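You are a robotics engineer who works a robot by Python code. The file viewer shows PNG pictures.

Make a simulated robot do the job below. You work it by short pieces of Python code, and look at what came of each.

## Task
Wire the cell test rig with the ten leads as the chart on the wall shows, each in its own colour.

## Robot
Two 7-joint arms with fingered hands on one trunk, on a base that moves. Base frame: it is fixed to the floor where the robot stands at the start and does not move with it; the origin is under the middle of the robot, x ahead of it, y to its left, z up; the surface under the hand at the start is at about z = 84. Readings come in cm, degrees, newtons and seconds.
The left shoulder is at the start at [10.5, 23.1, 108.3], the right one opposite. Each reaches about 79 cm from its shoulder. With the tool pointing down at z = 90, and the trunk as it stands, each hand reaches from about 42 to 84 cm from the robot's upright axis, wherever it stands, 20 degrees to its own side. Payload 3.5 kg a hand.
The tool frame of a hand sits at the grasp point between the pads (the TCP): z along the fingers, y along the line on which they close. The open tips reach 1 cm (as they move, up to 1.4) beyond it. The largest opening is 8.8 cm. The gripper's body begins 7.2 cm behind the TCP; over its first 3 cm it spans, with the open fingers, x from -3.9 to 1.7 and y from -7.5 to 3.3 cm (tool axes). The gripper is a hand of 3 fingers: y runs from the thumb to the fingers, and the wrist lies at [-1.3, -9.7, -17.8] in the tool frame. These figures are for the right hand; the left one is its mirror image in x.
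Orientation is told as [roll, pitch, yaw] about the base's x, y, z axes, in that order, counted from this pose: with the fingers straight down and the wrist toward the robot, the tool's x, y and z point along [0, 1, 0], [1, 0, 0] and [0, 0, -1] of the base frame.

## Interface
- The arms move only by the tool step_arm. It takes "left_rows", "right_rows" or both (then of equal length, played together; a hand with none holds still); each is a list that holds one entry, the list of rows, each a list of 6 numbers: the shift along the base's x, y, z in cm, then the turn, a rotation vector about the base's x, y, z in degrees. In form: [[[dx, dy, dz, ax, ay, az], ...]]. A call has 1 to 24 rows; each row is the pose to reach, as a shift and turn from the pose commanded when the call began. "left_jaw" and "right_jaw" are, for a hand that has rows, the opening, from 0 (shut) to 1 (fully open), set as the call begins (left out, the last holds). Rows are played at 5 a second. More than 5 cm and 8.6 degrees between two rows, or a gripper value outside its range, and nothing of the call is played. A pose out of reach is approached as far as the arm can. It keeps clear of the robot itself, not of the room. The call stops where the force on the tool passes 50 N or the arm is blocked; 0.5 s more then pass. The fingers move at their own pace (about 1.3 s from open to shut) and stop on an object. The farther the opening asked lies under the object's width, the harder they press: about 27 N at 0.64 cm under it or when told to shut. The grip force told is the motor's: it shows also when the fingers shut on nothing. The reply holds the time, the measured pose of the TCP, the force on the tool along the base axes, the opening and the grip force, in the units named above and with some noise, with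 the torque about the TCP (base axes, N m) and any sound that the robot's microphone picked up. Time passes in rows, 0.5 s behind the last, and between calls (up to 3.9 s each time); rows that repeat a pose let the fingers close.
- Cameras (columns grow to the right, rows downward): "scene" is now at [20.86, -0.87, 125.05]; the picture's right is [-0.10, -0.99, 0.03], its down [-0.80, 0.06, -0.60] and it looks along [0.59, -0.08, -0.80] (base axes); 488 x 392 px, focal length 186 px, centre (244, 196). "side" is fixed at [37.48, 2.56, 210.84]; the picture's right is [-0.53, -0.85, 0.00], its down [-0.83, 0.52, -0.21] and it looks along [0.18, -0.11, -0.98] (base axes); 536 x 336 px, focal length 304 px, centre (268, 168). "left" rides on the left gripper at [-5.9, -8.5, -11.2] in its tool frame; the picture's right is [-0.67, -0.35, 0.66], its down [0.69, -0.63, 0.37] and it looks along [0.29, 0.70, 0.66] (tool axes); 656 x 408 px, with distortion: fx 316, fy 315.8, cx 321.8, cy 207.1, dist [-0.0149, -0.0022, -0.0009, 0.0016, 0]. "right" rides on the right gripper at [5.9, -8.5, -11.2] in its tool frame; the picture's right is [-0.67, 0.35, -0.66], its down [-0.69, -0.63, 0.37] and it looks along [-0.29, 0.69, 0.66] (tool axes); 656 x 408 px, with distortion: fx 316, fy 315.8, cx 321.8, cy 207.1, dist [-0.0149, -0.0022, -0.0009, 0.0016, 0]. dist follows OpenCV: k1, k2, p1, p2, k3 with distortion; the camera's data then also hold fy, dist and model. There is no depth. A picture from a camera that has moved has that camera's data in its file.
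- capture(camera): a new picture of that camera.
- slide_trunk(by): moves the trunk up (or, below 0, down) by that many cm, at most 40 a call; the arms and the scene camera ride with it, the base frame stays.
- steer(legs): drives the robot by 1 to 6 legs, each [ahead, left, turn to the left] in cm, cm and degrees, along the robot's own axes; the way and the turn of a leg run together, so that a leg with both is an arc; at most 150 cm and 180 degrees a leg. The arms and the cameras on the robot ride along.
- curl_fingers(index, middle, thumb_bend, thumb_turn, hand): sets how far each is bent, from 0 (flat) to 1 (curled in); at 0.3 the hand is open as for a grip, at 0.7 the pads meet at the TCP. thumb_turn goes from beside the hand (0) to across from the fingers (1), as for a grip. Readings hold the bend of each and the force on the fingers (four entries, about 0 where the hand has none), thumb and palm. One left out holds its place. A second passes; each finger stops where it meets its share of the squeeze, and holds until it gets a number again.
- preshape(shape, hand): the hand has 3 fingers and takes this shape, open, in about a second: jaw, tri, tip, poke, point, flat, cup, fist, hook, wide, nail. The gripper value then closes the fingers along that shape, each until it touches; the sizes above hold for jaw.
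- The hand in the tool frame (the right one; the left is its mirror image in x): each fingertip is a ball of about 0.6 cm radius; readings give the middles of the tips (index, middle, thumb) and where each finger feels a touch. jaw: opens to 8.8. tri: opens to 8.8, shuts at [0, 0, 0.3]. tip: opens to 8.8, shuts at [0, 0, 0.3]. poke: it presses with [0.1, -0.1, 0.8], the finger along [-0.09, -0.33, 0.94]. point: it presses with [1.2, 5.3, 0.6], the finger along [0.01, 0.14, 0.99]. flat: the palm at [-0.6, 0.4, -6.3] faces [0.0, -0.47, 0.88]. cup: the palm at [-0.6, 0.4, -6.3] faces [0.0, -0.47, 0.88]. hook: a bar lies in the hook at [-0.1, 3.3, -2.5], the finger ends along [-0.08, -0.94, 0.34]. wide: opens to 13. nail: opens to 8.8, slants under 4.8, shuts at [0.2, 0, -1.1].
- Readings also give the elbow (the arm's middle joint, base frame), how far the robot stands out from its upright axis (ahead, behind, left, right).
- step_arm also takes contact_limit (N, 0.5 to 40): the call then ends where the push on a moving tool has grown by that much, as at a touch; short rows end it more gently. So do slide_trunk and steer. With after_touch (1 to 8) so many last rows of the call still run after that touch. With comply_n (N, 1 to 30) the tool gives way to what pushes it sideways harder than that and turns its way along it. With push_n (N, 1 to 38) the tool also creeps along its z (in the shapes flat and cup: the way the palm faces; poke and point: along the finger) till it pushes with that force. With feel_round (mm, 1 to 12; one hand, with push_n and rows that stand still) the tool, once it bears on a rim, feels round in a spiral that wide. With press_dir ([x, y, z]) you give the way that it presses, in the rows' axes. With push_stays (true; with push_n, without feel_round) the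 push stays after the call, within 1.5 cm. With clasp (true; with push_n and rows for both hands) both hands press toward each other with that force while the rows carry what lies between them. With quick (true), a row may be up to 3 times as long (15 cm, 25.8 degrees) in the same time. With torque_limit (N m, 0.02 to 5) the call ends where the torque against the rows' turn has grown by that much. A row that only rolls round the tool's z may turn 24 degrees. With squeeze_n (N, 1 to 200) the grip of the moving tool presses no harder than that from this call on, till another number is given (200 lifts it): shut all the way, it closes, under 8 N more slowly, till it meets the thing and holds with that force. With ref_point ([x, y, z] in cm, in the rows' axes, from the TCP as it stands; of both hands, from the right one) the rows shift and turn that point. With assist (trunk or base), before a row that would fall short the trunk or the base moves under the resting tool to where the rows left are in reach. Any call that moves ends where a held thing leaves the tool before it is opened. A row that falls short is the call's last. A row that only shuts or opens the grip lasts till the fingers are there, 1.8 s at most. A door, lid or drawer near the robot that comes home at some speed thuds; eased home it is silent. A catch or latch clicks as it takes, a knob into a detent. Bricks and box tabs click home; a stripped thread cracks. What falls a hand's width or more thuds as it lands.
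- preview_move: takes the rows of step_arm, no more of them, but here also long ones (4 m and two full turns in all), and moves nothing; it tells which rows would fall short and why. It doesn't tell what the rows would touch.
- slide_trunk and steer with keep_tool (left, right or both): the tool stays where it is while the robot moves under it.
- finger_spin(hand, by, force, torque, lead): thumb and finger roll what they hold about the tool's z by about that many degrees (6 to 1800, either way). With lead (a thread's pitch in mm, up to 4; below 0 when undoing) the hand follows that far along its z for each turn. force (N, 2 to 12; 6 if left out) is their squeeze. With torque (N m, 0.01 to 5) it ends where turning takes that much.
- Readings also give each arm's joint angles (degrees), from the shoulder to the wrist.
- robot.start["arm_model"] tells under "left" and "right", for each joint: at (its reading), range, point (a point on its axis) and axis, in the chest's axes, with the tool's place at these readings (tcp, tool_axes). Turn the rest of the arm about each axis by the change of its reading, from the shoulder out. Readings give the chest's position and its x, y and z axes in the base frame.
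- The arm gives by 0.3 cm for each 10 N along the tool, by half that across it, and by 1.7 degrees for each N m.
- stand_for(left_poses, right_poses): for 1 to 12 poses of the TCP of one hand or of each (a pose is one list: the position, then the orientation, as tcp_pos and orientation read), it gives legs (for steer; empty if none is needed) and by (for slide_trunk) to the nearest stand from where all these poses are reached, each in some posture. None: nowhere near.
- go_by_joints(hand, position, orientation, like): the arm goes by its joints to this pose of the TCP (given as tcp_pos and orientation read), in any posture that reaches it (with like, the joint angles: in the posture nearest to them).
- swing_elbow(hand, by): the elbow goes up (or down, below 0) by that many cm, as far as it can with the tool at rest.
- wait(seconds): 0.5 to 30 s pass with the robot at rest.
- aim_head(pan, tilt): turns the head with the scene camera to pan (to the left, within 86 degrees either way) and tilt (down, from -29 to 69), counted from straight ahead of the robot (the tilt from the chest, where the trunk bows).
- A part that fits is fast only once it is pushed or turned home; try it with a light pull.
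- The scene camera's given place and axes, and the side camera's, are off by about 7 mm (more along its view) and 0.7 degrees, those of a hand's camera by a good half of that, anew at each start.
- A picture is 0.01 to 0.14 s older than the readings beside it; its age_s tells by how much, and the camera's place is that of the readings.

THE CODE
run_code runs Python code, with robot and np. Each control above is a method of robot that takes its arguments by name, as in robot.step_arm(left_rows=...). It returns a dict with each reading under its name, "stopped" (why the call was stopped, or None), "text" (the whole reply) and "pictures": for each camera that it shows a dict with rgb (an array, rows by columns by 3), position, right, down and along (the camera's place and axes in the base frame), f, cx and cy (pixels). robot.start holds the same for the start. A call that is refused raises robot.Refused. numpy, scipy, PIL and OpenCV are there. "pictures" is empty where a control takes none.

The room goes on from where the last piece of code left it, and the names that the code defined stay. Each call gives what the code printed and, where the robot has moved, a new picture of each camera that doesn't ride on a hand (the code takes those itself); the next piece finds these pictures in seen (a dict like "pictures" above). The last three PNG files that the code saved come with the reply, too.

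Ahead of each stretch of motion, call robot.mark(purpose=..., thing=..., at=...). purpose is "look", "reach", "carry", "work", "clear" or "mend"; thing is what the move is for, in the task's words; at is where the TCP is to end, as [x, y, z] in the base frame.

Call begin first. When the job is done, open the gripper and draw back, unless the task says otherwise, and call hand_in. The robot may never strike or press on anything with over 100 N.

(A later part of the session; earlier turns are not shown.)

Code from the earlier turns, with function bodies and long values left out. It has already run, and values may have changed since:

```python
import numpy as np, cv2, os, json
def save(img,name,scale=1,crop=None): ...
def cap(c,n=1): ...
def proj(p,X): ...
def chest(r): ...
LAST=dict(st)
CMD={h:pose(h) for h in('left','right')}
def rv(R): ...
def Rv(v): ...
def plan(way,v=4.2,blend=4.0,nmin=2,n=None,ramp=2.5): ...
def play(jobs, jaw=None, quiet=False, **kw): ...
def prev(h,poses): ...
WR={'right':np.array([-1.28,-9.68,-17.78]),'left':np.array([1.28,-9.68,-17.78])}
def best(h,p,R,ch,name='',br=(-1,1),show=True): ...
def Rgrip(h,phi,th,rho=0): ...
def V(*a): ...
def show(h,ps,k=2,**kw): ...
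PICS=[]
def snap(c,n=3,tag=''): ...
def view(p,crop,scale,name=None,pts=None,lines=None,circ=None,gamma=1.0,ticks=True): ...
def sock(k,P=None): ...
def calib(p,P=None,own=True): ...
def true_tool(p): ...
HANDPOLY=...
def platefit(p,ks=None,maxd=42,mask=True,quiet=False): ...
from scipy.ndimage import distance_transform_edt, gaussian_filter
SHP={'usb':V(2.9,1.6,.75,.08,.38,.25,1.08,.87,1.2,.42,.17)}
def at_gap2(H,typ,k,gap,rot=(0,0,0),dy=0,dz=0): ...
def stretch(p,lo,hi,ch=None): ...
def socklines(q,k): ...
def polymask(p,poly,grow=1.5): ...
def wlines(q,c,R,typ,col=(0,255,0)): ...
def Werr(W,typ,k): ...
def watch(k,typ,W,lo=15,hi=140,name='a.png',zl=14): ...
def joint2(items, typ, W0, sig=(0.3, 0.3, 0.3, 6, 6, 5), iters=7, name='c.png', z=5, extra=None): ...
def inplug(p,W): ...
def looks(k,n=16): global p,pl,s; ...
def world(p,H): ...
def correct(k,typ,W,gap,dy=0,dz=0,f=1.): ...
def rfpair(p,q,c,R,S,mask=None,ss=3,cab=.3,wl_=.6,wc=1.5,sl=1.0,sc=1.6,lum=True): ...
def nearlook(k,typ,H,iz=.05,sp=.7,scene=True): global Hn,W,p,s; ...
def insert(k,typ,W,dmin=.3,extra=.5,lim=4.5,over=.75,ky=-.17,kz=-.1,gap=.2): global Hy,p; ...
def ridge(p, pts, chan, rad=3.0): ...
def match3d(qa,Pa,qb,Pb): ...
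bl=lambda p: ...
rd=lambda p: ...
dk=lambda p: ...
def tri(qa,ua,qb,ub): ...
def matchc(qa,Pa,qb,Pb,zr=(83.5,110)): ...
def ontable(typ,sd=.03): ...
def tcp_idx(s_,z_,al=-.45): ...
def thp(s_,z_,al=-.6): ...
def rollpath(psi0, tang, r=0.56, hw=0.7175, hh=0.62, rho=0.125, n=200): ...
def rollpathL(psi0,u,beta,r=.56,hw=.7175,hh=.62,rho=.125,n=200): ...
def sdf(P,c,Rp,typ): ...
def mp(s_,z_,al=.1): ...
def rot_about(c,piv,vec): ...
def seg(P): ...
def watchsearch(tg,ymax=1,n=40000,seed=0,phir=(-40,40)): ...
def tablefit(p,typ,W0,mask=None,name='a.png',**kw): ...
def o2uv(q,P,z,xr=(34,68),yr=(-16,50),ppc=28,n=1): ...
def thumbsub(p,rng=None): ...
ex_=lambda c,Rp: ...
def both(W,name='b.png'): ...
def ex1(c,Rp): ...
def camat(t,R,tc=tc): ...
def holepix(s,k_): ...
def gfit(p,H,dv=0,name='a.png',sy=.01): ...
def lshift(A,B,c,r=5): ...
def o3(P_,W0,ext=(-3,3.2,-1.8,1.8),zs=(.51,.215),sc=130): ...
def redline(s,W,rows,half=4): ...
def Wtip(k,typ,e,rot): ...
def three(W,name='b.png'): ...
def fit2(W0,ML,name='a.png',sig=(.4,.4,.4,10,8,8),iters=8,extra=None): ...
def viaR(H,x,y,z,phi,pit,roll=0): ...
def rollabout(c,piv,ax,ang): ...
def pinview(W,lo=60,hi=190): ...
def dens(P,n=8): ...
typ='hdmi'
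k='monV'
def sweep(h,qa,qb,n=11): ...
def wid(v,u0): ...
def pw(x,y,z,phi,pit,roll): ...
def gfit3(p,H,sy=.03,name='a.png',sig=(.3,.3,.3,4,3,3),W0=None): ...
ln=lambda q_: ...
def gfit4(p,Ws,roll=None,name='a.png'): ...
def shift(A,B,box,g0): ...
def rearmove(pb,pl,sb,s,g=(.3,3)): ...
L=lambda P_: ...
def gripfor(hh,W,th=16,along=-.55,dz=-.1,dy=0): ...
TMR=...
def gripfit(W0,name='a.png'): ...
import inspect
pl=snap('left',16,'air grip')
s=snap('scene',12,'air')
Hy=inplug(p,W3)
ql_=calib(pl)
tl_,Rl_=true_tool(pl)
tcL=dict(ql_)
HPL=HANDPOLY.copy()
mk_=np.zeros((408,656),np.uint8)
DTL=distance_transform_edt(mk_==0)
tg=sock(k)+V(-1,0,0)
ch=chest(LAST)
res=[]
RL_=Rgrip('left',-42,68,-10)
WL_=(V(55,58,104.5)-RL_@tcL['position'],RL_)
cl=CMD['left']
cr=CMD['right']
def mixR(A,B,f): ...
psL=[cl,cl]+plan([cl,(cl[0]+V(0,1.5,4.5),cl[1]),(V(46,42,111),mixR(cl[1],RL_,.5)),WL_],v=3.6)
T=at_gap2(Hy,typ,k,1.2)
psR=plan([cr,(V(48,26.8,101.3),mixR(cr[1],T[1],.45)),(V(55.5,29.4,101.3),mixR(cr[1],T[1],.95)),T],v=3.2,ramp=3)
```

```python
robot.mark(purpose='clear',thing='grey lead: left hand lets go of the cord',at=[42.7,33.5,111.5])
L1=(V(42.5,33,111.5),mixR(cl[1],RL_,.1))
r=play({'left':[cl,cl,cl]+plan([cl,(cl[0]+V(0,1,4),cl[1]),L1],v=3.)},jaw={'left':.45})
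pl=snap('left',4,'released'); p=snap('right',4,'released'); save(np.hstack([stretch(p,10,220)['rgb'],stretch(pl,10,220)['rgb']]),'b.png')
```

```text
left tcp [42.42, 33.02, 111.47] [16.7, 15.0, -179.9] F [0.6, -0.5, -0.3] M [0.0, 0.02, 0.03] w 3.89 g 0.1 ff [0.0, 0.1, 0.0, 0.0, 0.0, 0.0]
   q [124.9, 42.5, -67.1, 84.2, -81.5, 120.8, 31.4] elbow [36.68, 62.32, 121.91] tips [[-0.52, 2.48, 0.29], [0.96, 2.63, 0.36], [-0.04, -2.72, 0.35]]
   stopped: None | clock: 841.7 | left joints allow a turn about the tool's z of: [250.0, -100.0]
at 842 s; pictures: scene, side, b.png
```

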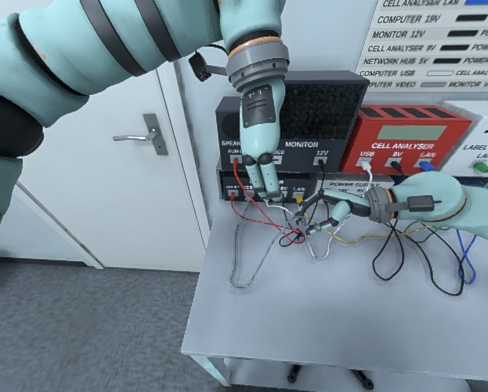

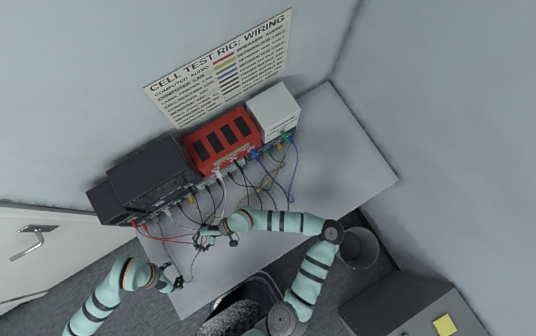

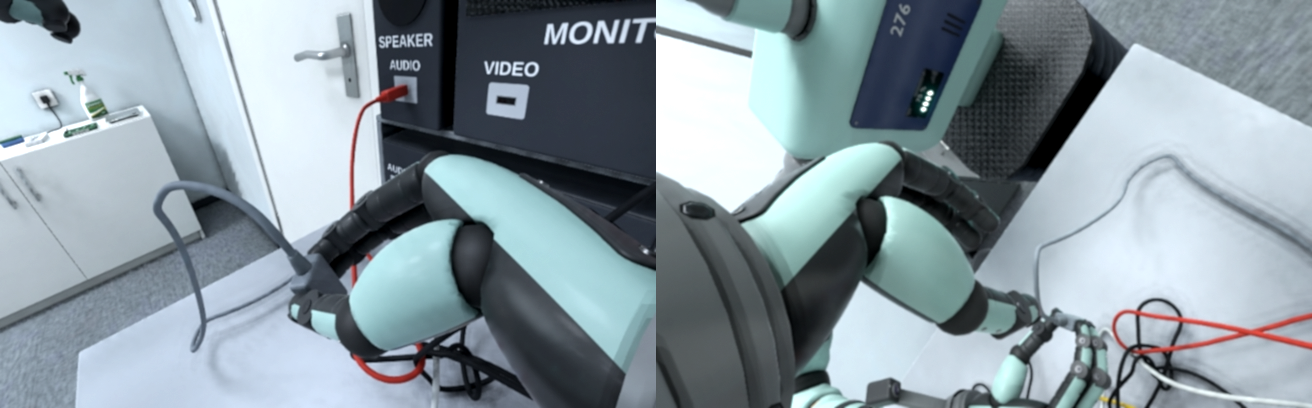

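```python
p=snap('right',16,'air grip free')
print({a:LAST[a] for a in('right_finger forces','right_fingertips','right_touch','right_gripper_width','right_gripper_force','right_bend')})
W4=joint2([(p,polymask(p,TMR,1.5),dict(sl=1.0,wl_=.3,wc=2))],typ,world(p,Hy),sig=(.15,.15,.15,6,6,6),name='a.png',iters=9,z=4)
H4=inplug(p,W4); print(rv(Rgrip('right',0,16,0)@H4[1]))
pold=[P_ for P_ in PICS if P_['tag']=='air grip' and P_['cam']=='right'][-1]
save(np.hstack([view(stretch(pold,10,200),(270,220,380,340),7),view(stretch(p,10,200),(270,220,380,340),7)]),'b.png'); print(TMR)
```

```text
{'right_finger forces': [15.2, 9.1, 0.1, 0.0, 23.6, 0.1], 'right_fingertips': [[0.16, 1.29, 0.17], [-0.95, 1.37, 0.39], [-0.27, -1.39, 0.21]], 'right_touch': [[0.14, 1.02, 0.3], [-1.05, 1.09, 0.32], [-0.19, -0.92, 0.16]], 'right_gripper_width': 1.38, 'right_gripper_force': 24.0, 'right_bend': [0.64, 0.63, 0.63, 1.0]}
change [-0.04 -0.24  0.27  4.99  0.03  4.48] +- [0.01 0.02 0.02 0.48 0.19 0.16] tip sd [0.02 0.02] rms [7.0]
tips in plug [[-0.78, 1.48, -0.55], [0.35, 1.59, -0.49], [-0.3, -1.16, -0.17]]
[ 6.71 -1.3  -1.14]
[(277, 308), (280, 295), (287, 287.5), (297, 286.5), (303, 288), (308, 285.5), (313, 287), (318, 289.5), (346, 289.5), (352, 330), (300, 335)]
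at 842 s; pictures: a.png, b.png
```

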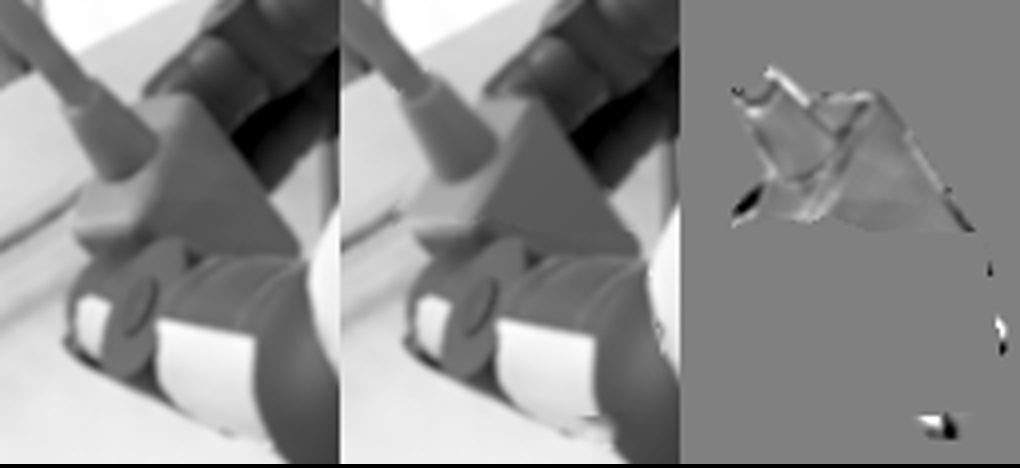

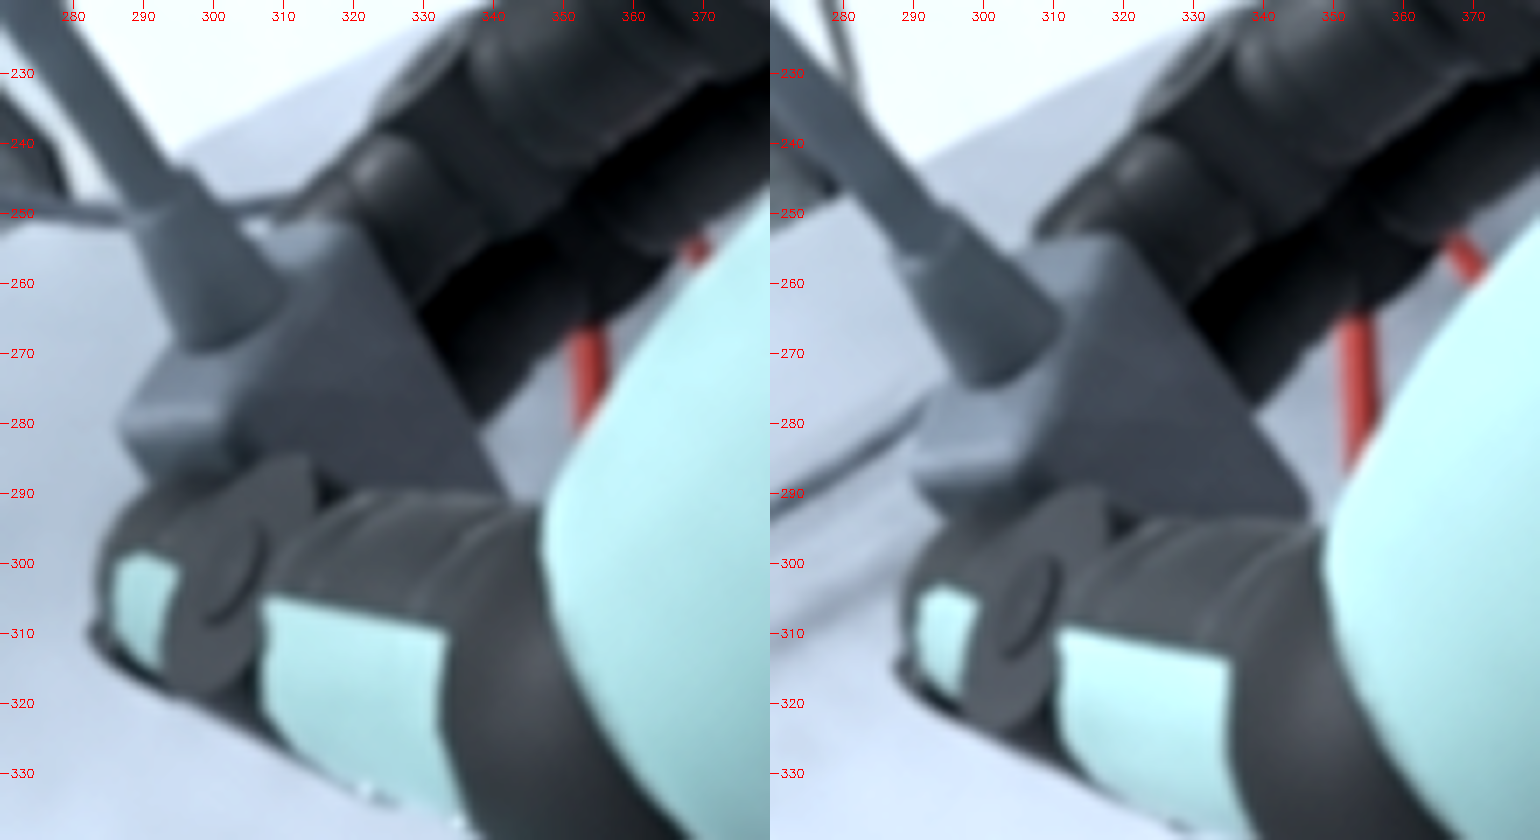

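```python
TMR2=[(u+4,v+3.7) for u,v in TMR]
def ysym(p_,w=.04):
    t_,R_=true_tool(p_); tp=t_+np.array(p_['state']['right_fingertips'])@R_.T
    def f(c,R):
        a=(tp-c)@R; return [((a[0,1]+a[1,1])/2+a[2,1]-.03)/w]
    return f
W4=joint2([(p,polymask(p,TMR2,1.5),dict(sl=1.0,wl_=.3,wc=2))],typ,world(p,Hy),sig=(.15,.15,.15,6,6,6),name='a.png',iters=9,z=4,extra=ysym(p,.01))
H4=inplug(p,W4); print(rv(Rgrip('right',0,16,0)@H4[1]))
cl=CMD['left']; cr=CMD['right']
psL=plan([cl,(V(47,42,111),mixR(cl[1],RL_,.5)),WL_],v=3.6)
T=at_gap2(H4,typ,k,1.2)
psR=[cr,cr]+plan([cr,(V(48,26.8,101.3),mixR(cr[1],T[1],.45)),(V(55.5,29.4,101.3),mixR(cr[1],T[1],.95)),T],v=3.2,ramp=3)
print(len(psL),len(psR),T[0],T[0]+T[1]@WR['right'])
```

```text
change [ 0.11  0.    0.11 -3.27 -1.55  5.96] +- [0.01 0.01 0.01 0.38 0.26 0.23] tip sd [0.01 0.01] rms [4.3]
tips in plug [[-0.92, 1.34, -0.16], [0.21, 1.41, -0.11], [-0.51, -1.35, -0.17]]
[-1.64 -2.49  0.24]
13 20 [ 61.79  29.68 100.53] [ 58.83  19.52 117.84]
at 842 s; pictures: a.png
```

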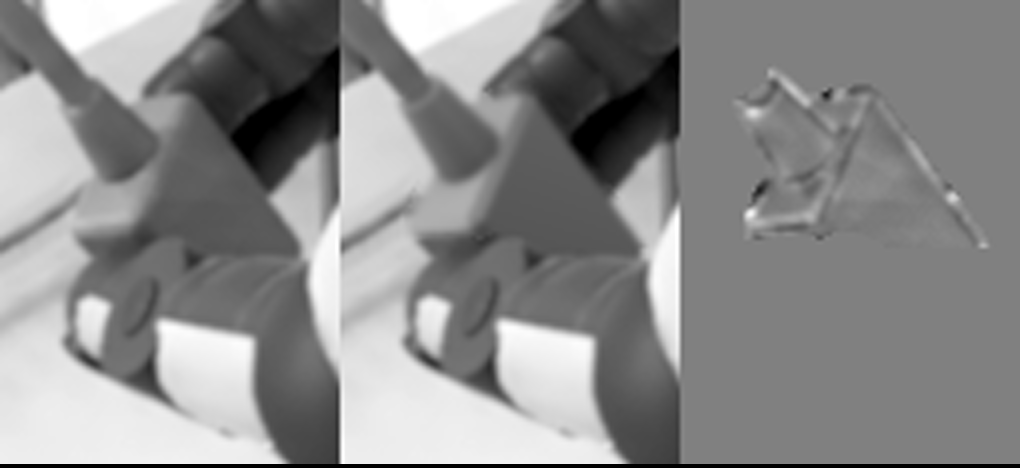

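```python
robot.mark(purpose='carry',thing='grey plug to MONITOR VIDEO',at=[round(float(x),1) for x in T[0]])
r=play({'left':psL,'right':psR},jaw={'left':.12})
looks(k)
save(np.hstack([stretch(p,10,220)['rgb'],stretch(pl,10,220)['rgb']]),'a.png')
W=world(p,H4); three(W)
```

```text
left tcp [58.94, 42.88, 106.67] [68.1, -10.0, -132.1] F [0.7, -0.3, -0.8] M [0.02, 0.01, -0.01] w 1.11 g 0.1 ff [0.0, 0.1, 0.1, 0.0, 0.0, 0.0]
   q [74.2, 62.0, -36.6, 94.5, -58.1, 57.7, 45.0] elbow [32.32, 78.36, 103.63] tips [[-0.58, 1.1, 0.31], [0.98, 1.12, 0.3], [-0.09, -1.16, 0.18]]
right tcp [61.71, 29.61, 100.38] [-13.3, -1.9, 90.1] F [0.3, -0.7, -0.9] M [0.02, -0.01, -0.05] w 1.39 g 23.8 ff [15.7, 7.7, 0.0, 0.0, 22.3, 0.1]
   q [109.7, 52.3, -77.1, 77.3, -77.5, 67.8, 111.8] elbow [37.61, -0.35, 114.98] tips [[0.16, 1.29, 0.17], [-0.94, 1.27, 0.34], [-0.18, -1.23, 0.17]]
   stopped: None | clock: 847.0 | left joints allow a turn about the tool's z of: [180.0, -210.0] | right joints allow a turn about the tool's z of: [30.0, -60.0]
(array([-1.16,  0.07, -0.17]), array([0.29, 0.14, 0.28]))
at 847 s; pictures: scene, side, a.png, b.png
```

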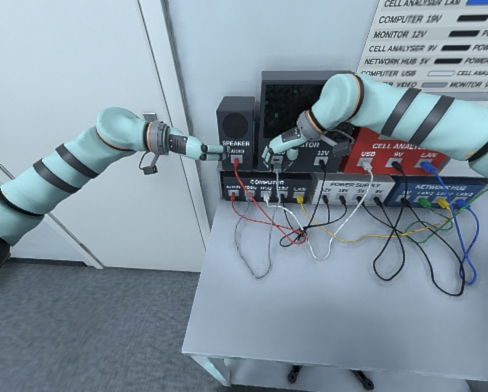

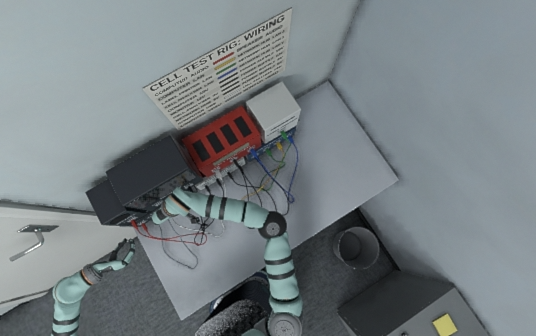

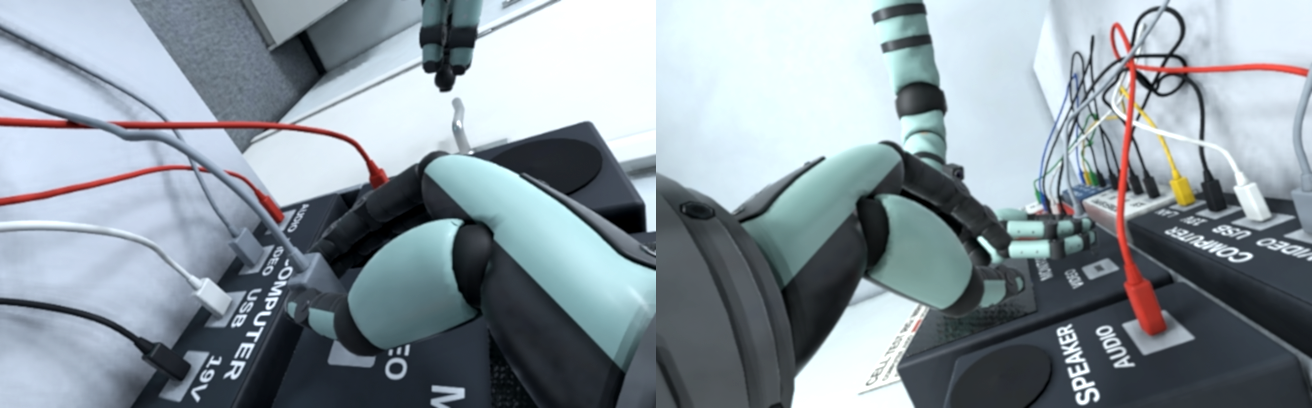

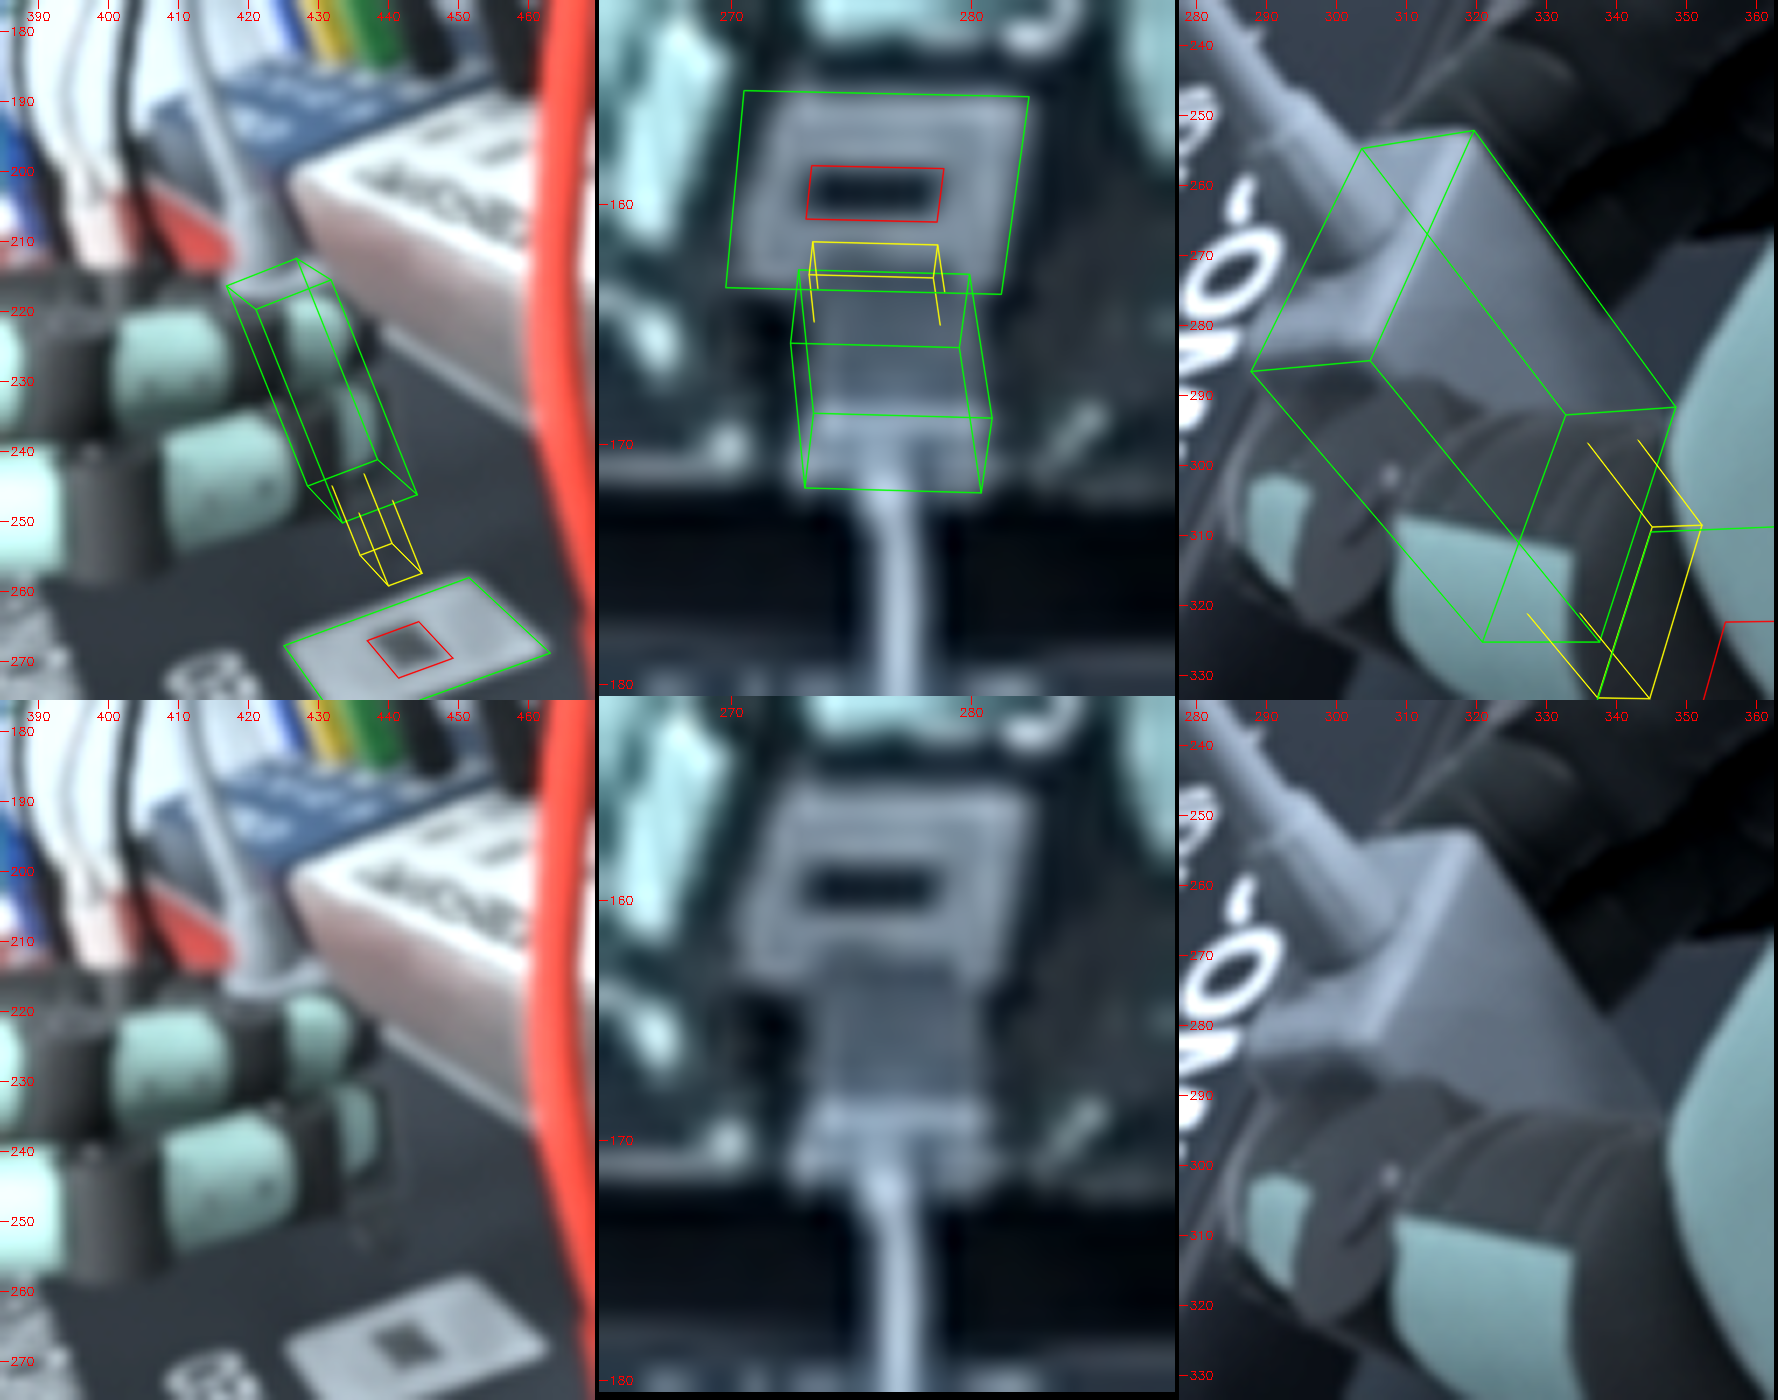

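```python
pl=snap('left',40,'watch '+k); platefit(pl,maxd=60)
W=joint2([(p,polymask(p,TMR2,1.5),dict(sl=1.0,wl_=.3,wc=2))],typ,world(p,H4),sig=(.15,.15,.15,6,6,6),name='c.png',iters=9,z=4,extra=ysym(p,.015)); print(Werr(W,typ,k)); inplug(p,W)
ql=calib(pl); cr_=(415,230,465,285)
save(np.hstack([view(stretch(pl,35,100),cr_,16),view(stretch(pl,35,100),cr_,16,lines=wlines(ql,*W,typ)+socklines(ql,k))]),'a.png')
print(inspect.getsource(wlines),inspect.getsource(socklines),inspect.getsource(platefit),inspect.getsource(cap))
```

```text
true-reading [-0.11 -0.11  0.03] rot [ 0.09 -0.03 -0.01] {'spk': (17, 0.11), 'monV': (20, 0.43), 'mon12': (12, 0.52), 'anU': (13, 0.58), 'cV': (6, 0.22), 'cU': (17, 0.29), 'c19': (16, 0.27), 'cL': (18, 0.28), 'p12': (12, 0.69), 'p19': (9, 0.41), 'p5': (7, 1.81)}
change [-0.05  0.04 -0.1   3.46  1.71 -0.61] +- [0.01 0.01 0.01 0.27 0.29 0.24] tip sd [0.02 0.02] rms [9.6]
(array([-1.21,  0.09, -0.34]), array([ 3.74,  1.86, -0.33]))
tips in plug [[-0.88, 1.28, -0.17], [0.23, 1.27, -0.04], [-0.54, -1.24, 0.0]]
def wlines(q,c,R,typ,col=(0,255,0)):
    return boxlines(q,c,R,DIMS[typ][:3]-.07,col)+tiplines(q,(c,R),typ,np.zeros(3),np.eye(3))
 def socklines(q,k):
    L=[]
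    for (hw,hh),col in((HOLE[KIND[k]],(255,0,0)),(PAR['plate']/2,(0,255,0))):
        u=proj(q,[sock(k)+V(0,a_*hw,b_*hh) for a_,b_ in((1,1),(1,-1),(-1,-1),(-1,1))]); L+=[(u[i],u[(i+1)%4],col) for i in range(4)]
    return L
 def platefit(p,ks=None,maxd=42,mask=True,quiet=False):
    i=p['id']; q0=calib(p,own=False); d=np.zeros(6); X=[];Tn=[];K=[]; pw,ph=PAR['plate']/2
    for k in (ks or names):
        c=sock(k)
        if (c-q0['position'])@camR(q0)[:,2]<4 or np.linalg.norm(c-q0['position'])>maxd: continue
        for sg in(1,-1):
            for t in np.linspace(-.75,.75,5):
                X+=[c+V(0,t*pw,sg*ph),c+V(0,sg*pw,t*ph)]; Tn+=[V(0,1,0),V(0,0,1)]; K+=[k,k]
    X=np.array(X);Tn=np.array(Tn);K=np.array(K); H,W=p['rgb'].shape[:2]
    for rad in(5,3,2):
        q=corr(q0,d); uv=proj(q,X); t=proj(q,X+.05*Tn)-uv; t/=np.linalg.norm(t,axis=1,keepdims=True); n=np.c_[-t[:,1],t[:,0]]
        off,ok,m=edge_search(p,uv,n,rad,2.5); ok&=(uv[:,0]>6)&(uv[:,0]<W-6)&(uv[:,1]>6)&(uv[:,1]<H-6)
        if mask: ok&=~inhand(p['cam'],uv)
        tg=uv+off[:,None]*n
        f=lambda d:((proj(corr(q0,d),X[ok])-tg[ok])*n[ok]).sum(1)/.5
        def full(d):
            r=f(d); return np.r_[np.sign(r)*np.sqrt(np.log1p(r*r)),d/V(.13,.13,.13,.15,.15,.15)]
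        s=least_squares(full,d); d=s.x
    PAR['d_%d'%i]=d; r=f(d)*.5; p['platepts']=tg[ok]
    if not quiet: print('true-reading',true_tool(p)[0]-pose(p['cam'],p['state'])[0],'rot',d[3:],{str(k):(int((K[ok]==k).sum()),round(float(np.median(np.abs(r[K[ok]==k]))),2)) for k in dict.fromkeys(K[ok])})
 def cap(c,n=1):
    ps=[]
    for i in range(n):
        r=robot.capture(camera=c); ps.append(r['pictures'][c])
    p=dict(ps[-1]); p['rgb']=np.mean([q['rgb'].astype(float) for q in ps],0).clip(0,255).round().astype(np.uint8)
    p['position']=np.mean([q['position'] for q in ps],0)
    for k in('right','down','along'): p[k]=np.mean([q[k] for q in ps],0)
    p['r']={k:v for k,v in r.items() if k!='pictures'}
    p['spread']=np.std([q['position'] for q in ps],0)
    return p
at 847 s; pictures: c.png, a.png
```

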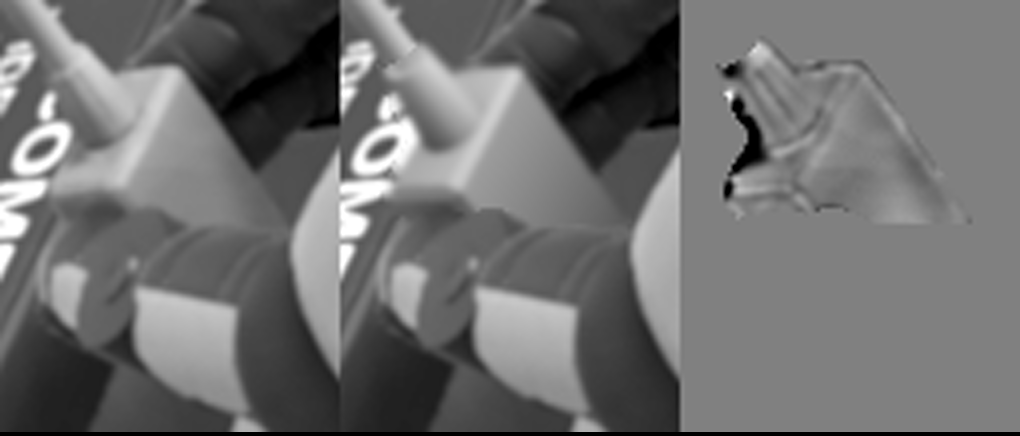

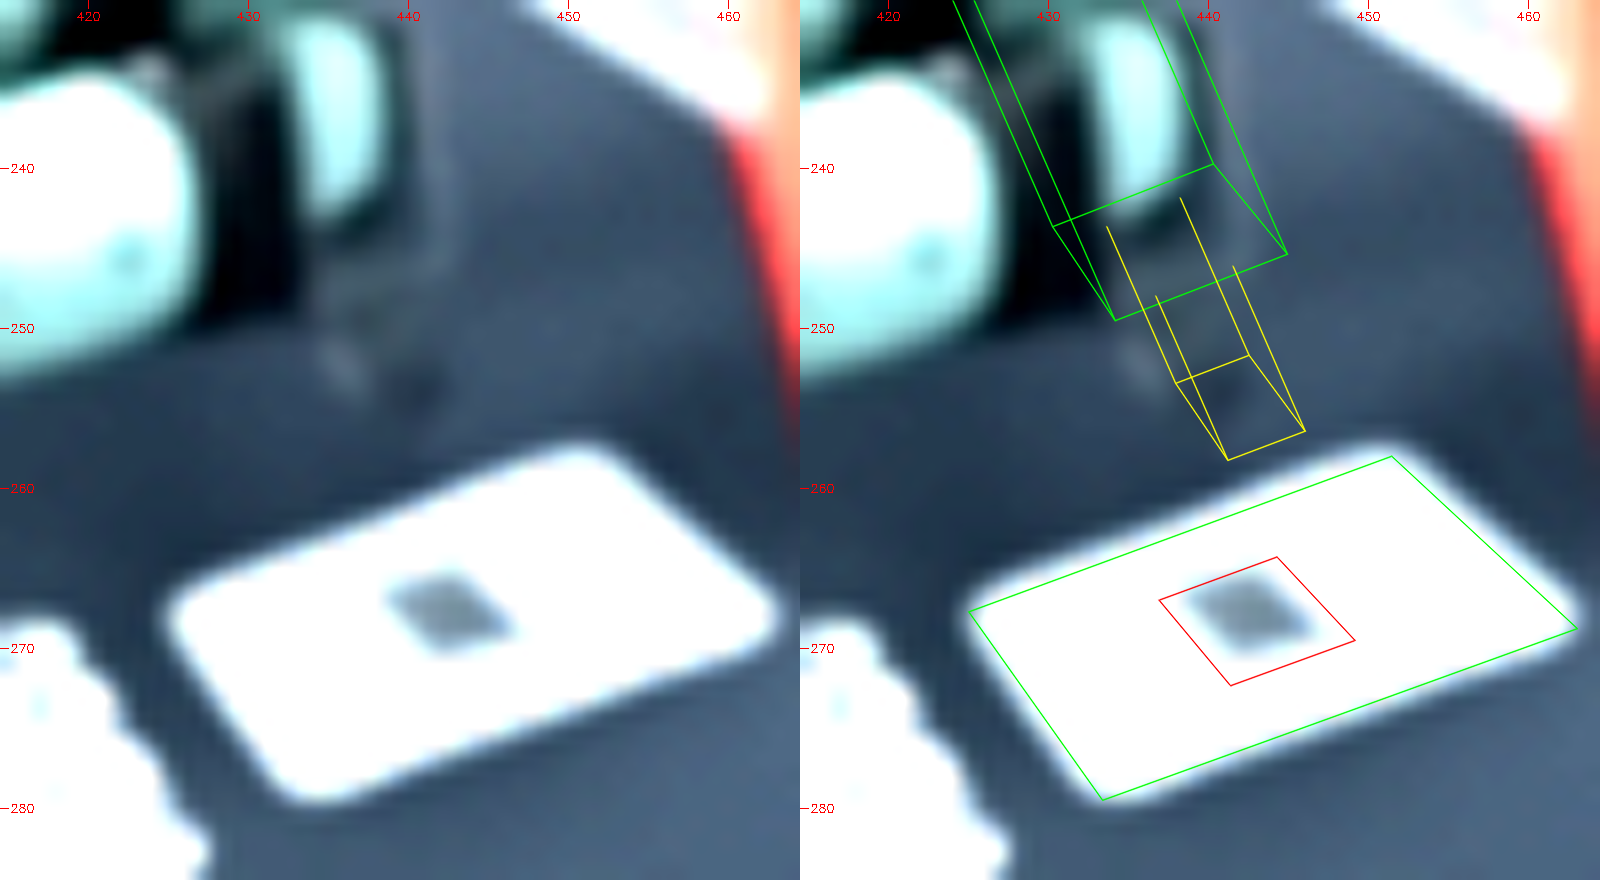

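```python
cls=type(rfpair(p,calib(p),*W,SHP[typ],polymask(p,TMR2,1.5))[0]); 
save(np.hstack([view(stretch(p,20,200),(275,235,355,310),11),view(stretch(pl,20,220),(400,195,460,270),11)]),'a.png')
```

```text
at 847 s; pictures: a.png
```

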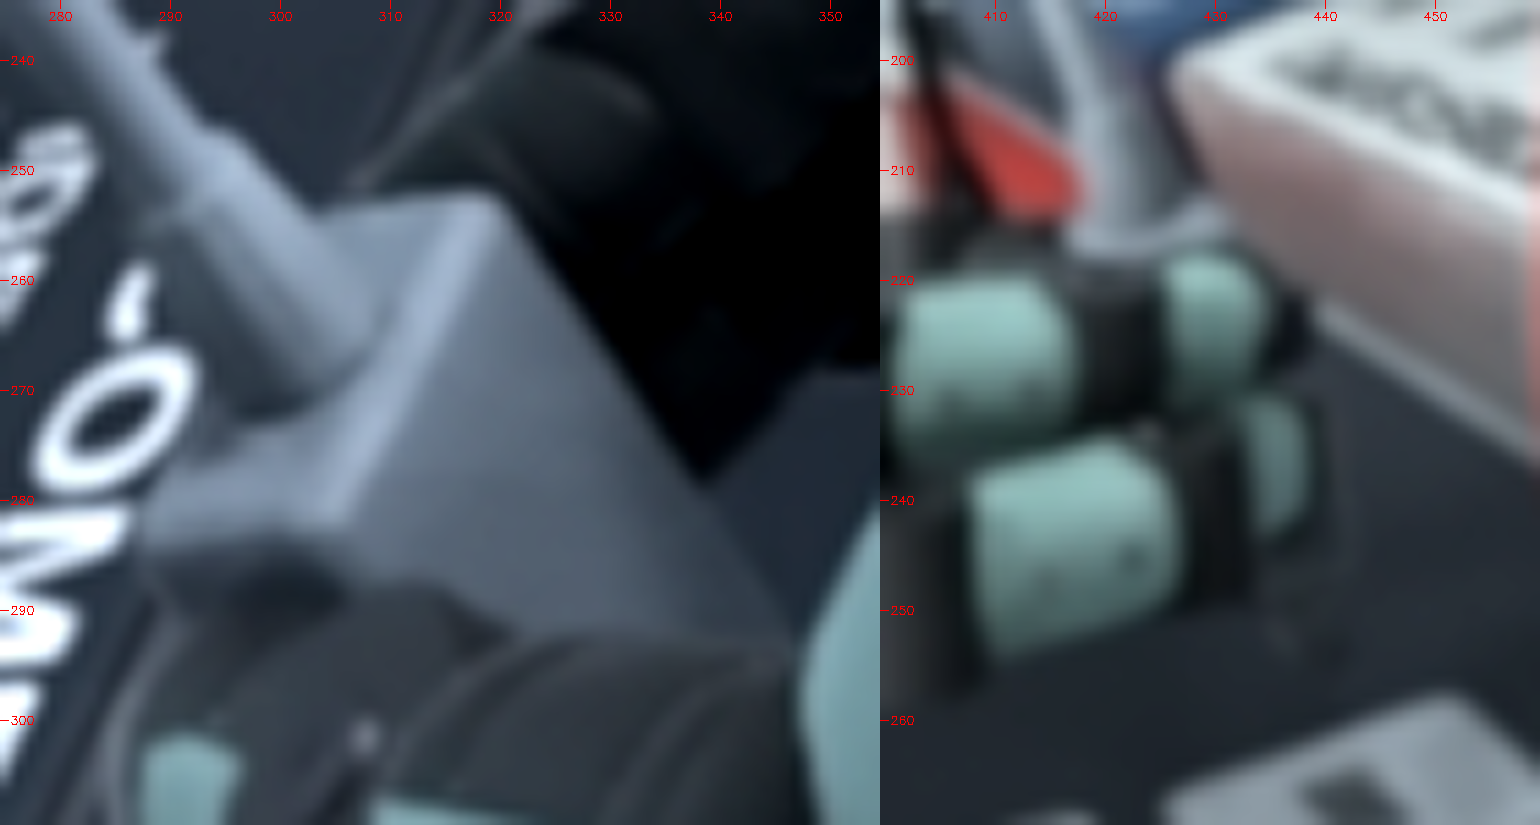

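```python
LET=[(270,238),(284,243),(289.5,257),(289,264),(293,266.5),(292.5,272),(287,279),(286,285),(283,300),(270,300)]
TMR3=[(282,308),(286,296),(291,291),(300,290.5),(306,290),(313,288),(318,290),(323,293),(346,294),(347,285),(360,270),(360,335),(300,335)]
def mR(p_): 
    G=p_['rgb'].astype(float).mean(2); m=(G>175); m[:, 296:]=False; m[:240]=False
    m[236:262,283:296]&=False
    return polymask(p_,TMR3,1.2)|(distance_transform_edt(~m)<=2.2)
for init in(world(p,H4),W):
    Wn=joint2([(p,mR(p)|polymask(p,LET,1),dict(sl=1.0,wl_=.3,wc=2))],typ,init,sig=(.15,.15,.15,6,6,6),name='c.png',iters=10,z=4,extra=ysym(p,.015)); print(Werr(Wn,typ,k)); inplug(p,Wn)
W=Wn; watch(k,typ,W,25,150)
```

```text
change [-0.03  0.04 -0.08  2.21  0.89 -1.23] +- [0.01 0.01 0.01 0.29 0.26 0.2 ] tip sd [0.01 0.02] rms [4.8]
(array([-1.19,  0.06, -0.29]), array([ 2.49,  1.04, -0.96]))
tips in plug [[-0.92, 1.27, -0.14], [0.19, 1.27, -0.03], [-0.55, -1.24, -0.03]]
change [ 0.03  0.    0.02 -1.44 -1.02 -0.66] +- [0.01 0.01 0.01 0.29 0.26 0.2 ] tip sd [0.01 0.02] rms [4.7]
(array([-1.19,  0.06, -0.28]), array([ 2.29,  0.86, -1.01]))
tips in plug [[-0.92, 1.27, -0.13], [0.18, 1.27, -0.03], [-0.55, -1.24, -0.03]]
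(array([-1.19,  0.06, -0.28]), array([ 2.29,  0.86, -1.01]))
at 847 s; pictures: c.png, a.png
```

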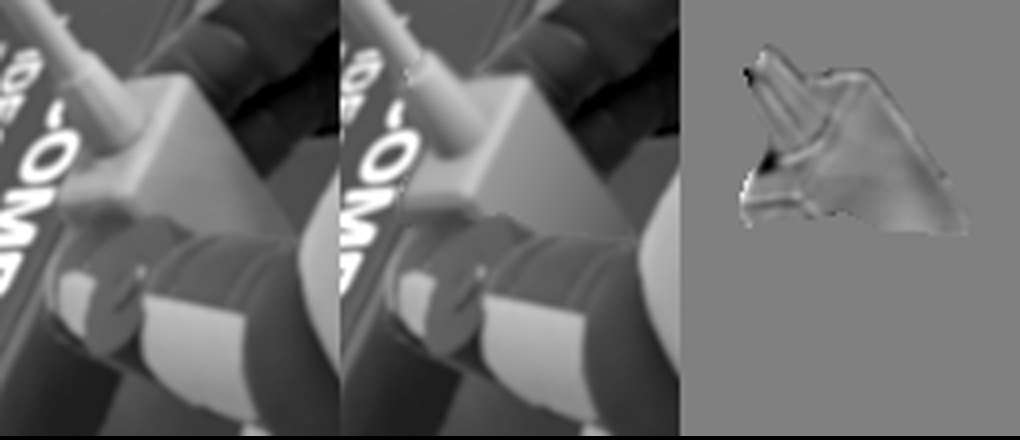

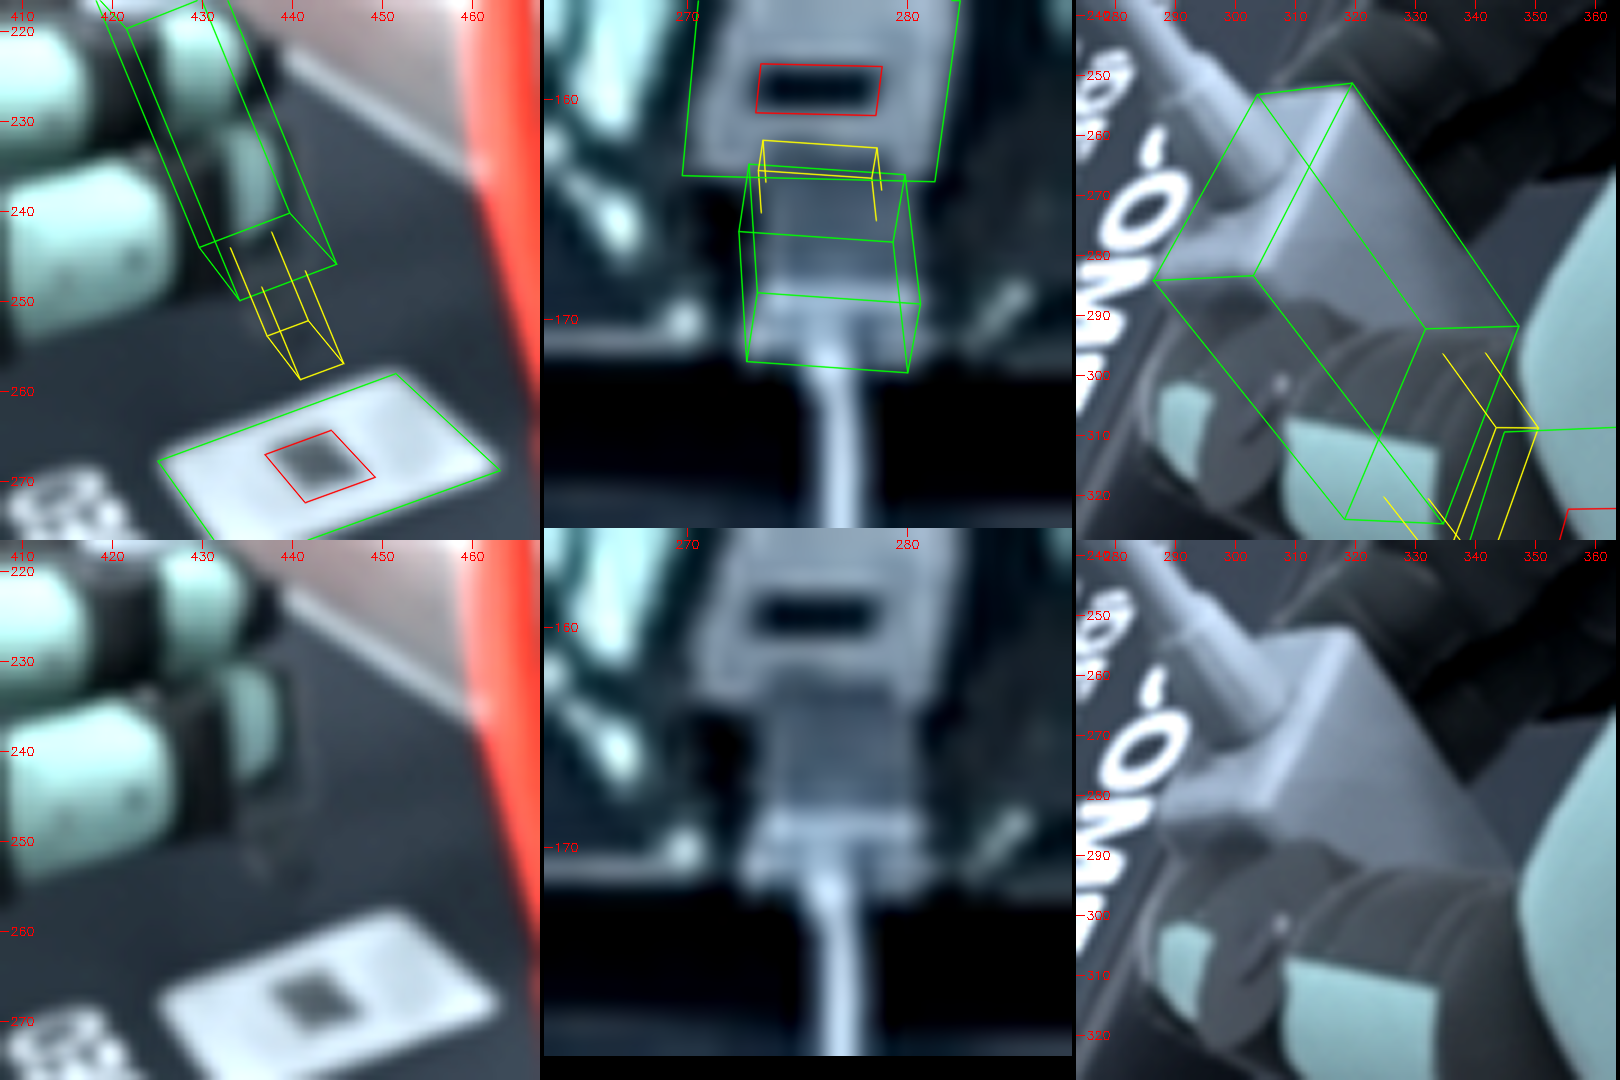

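```python
q_=calib(p); ray=(q_['position']-W[0])/np.linalg.norm(q_['position']-W[0]); W=(W[0]+.2*ray,W[1]); print(ray,Werr(W,typ,k))
Hc=correct(k,typ,W,.18,f=.6)
looks(k,16); pl=snap('left',40,'watch '+k); platefit(pl,maxd=60,quiet=True)
print(LAST['right_finger forces'],LAST['right_wrist_force'])
W=world(p,Hc); print(Werr(W,typ,k))
ql=calib(pl); cr_=(420,240,465,285); qs=calib(s)
A=np.hstack([view(stretch(pl,30,190),cr_,16),view(stretch(pl,30,190),cr_,16,lines=wlines(ql,*W,typ)+socklines(ql,k))])
B=np.hstack([view(stretch(s,20,190),(266,152,286,172),36),view(stretch(s,20,190),(266,152,286,172),36,lines=wlines(qs,*W,typ)+socklines(qs,k))])
save(np.vstack([A,B]),'a.png')
```

```text
[-0.6  -0.53  0.6 ] (array([-1.31, -0.05, -0.16]), array([ 2.29,  0.86, -1.01]))
tips in plug [[-0.8, 1.37, -0.26], [0.3, 1.37, -0.15], [-0.43, -1.14, -0.16]]
[15.2, 8.9, 0.0, 0.1, 23.2, 0.0] [-0.2, -0.2, 0.0]
(array([-0.15,  0.01,  0.03]), array([ 0.71,  0.5 , -0.38]))
at 848 s; pictures: scene, side, a.png
```

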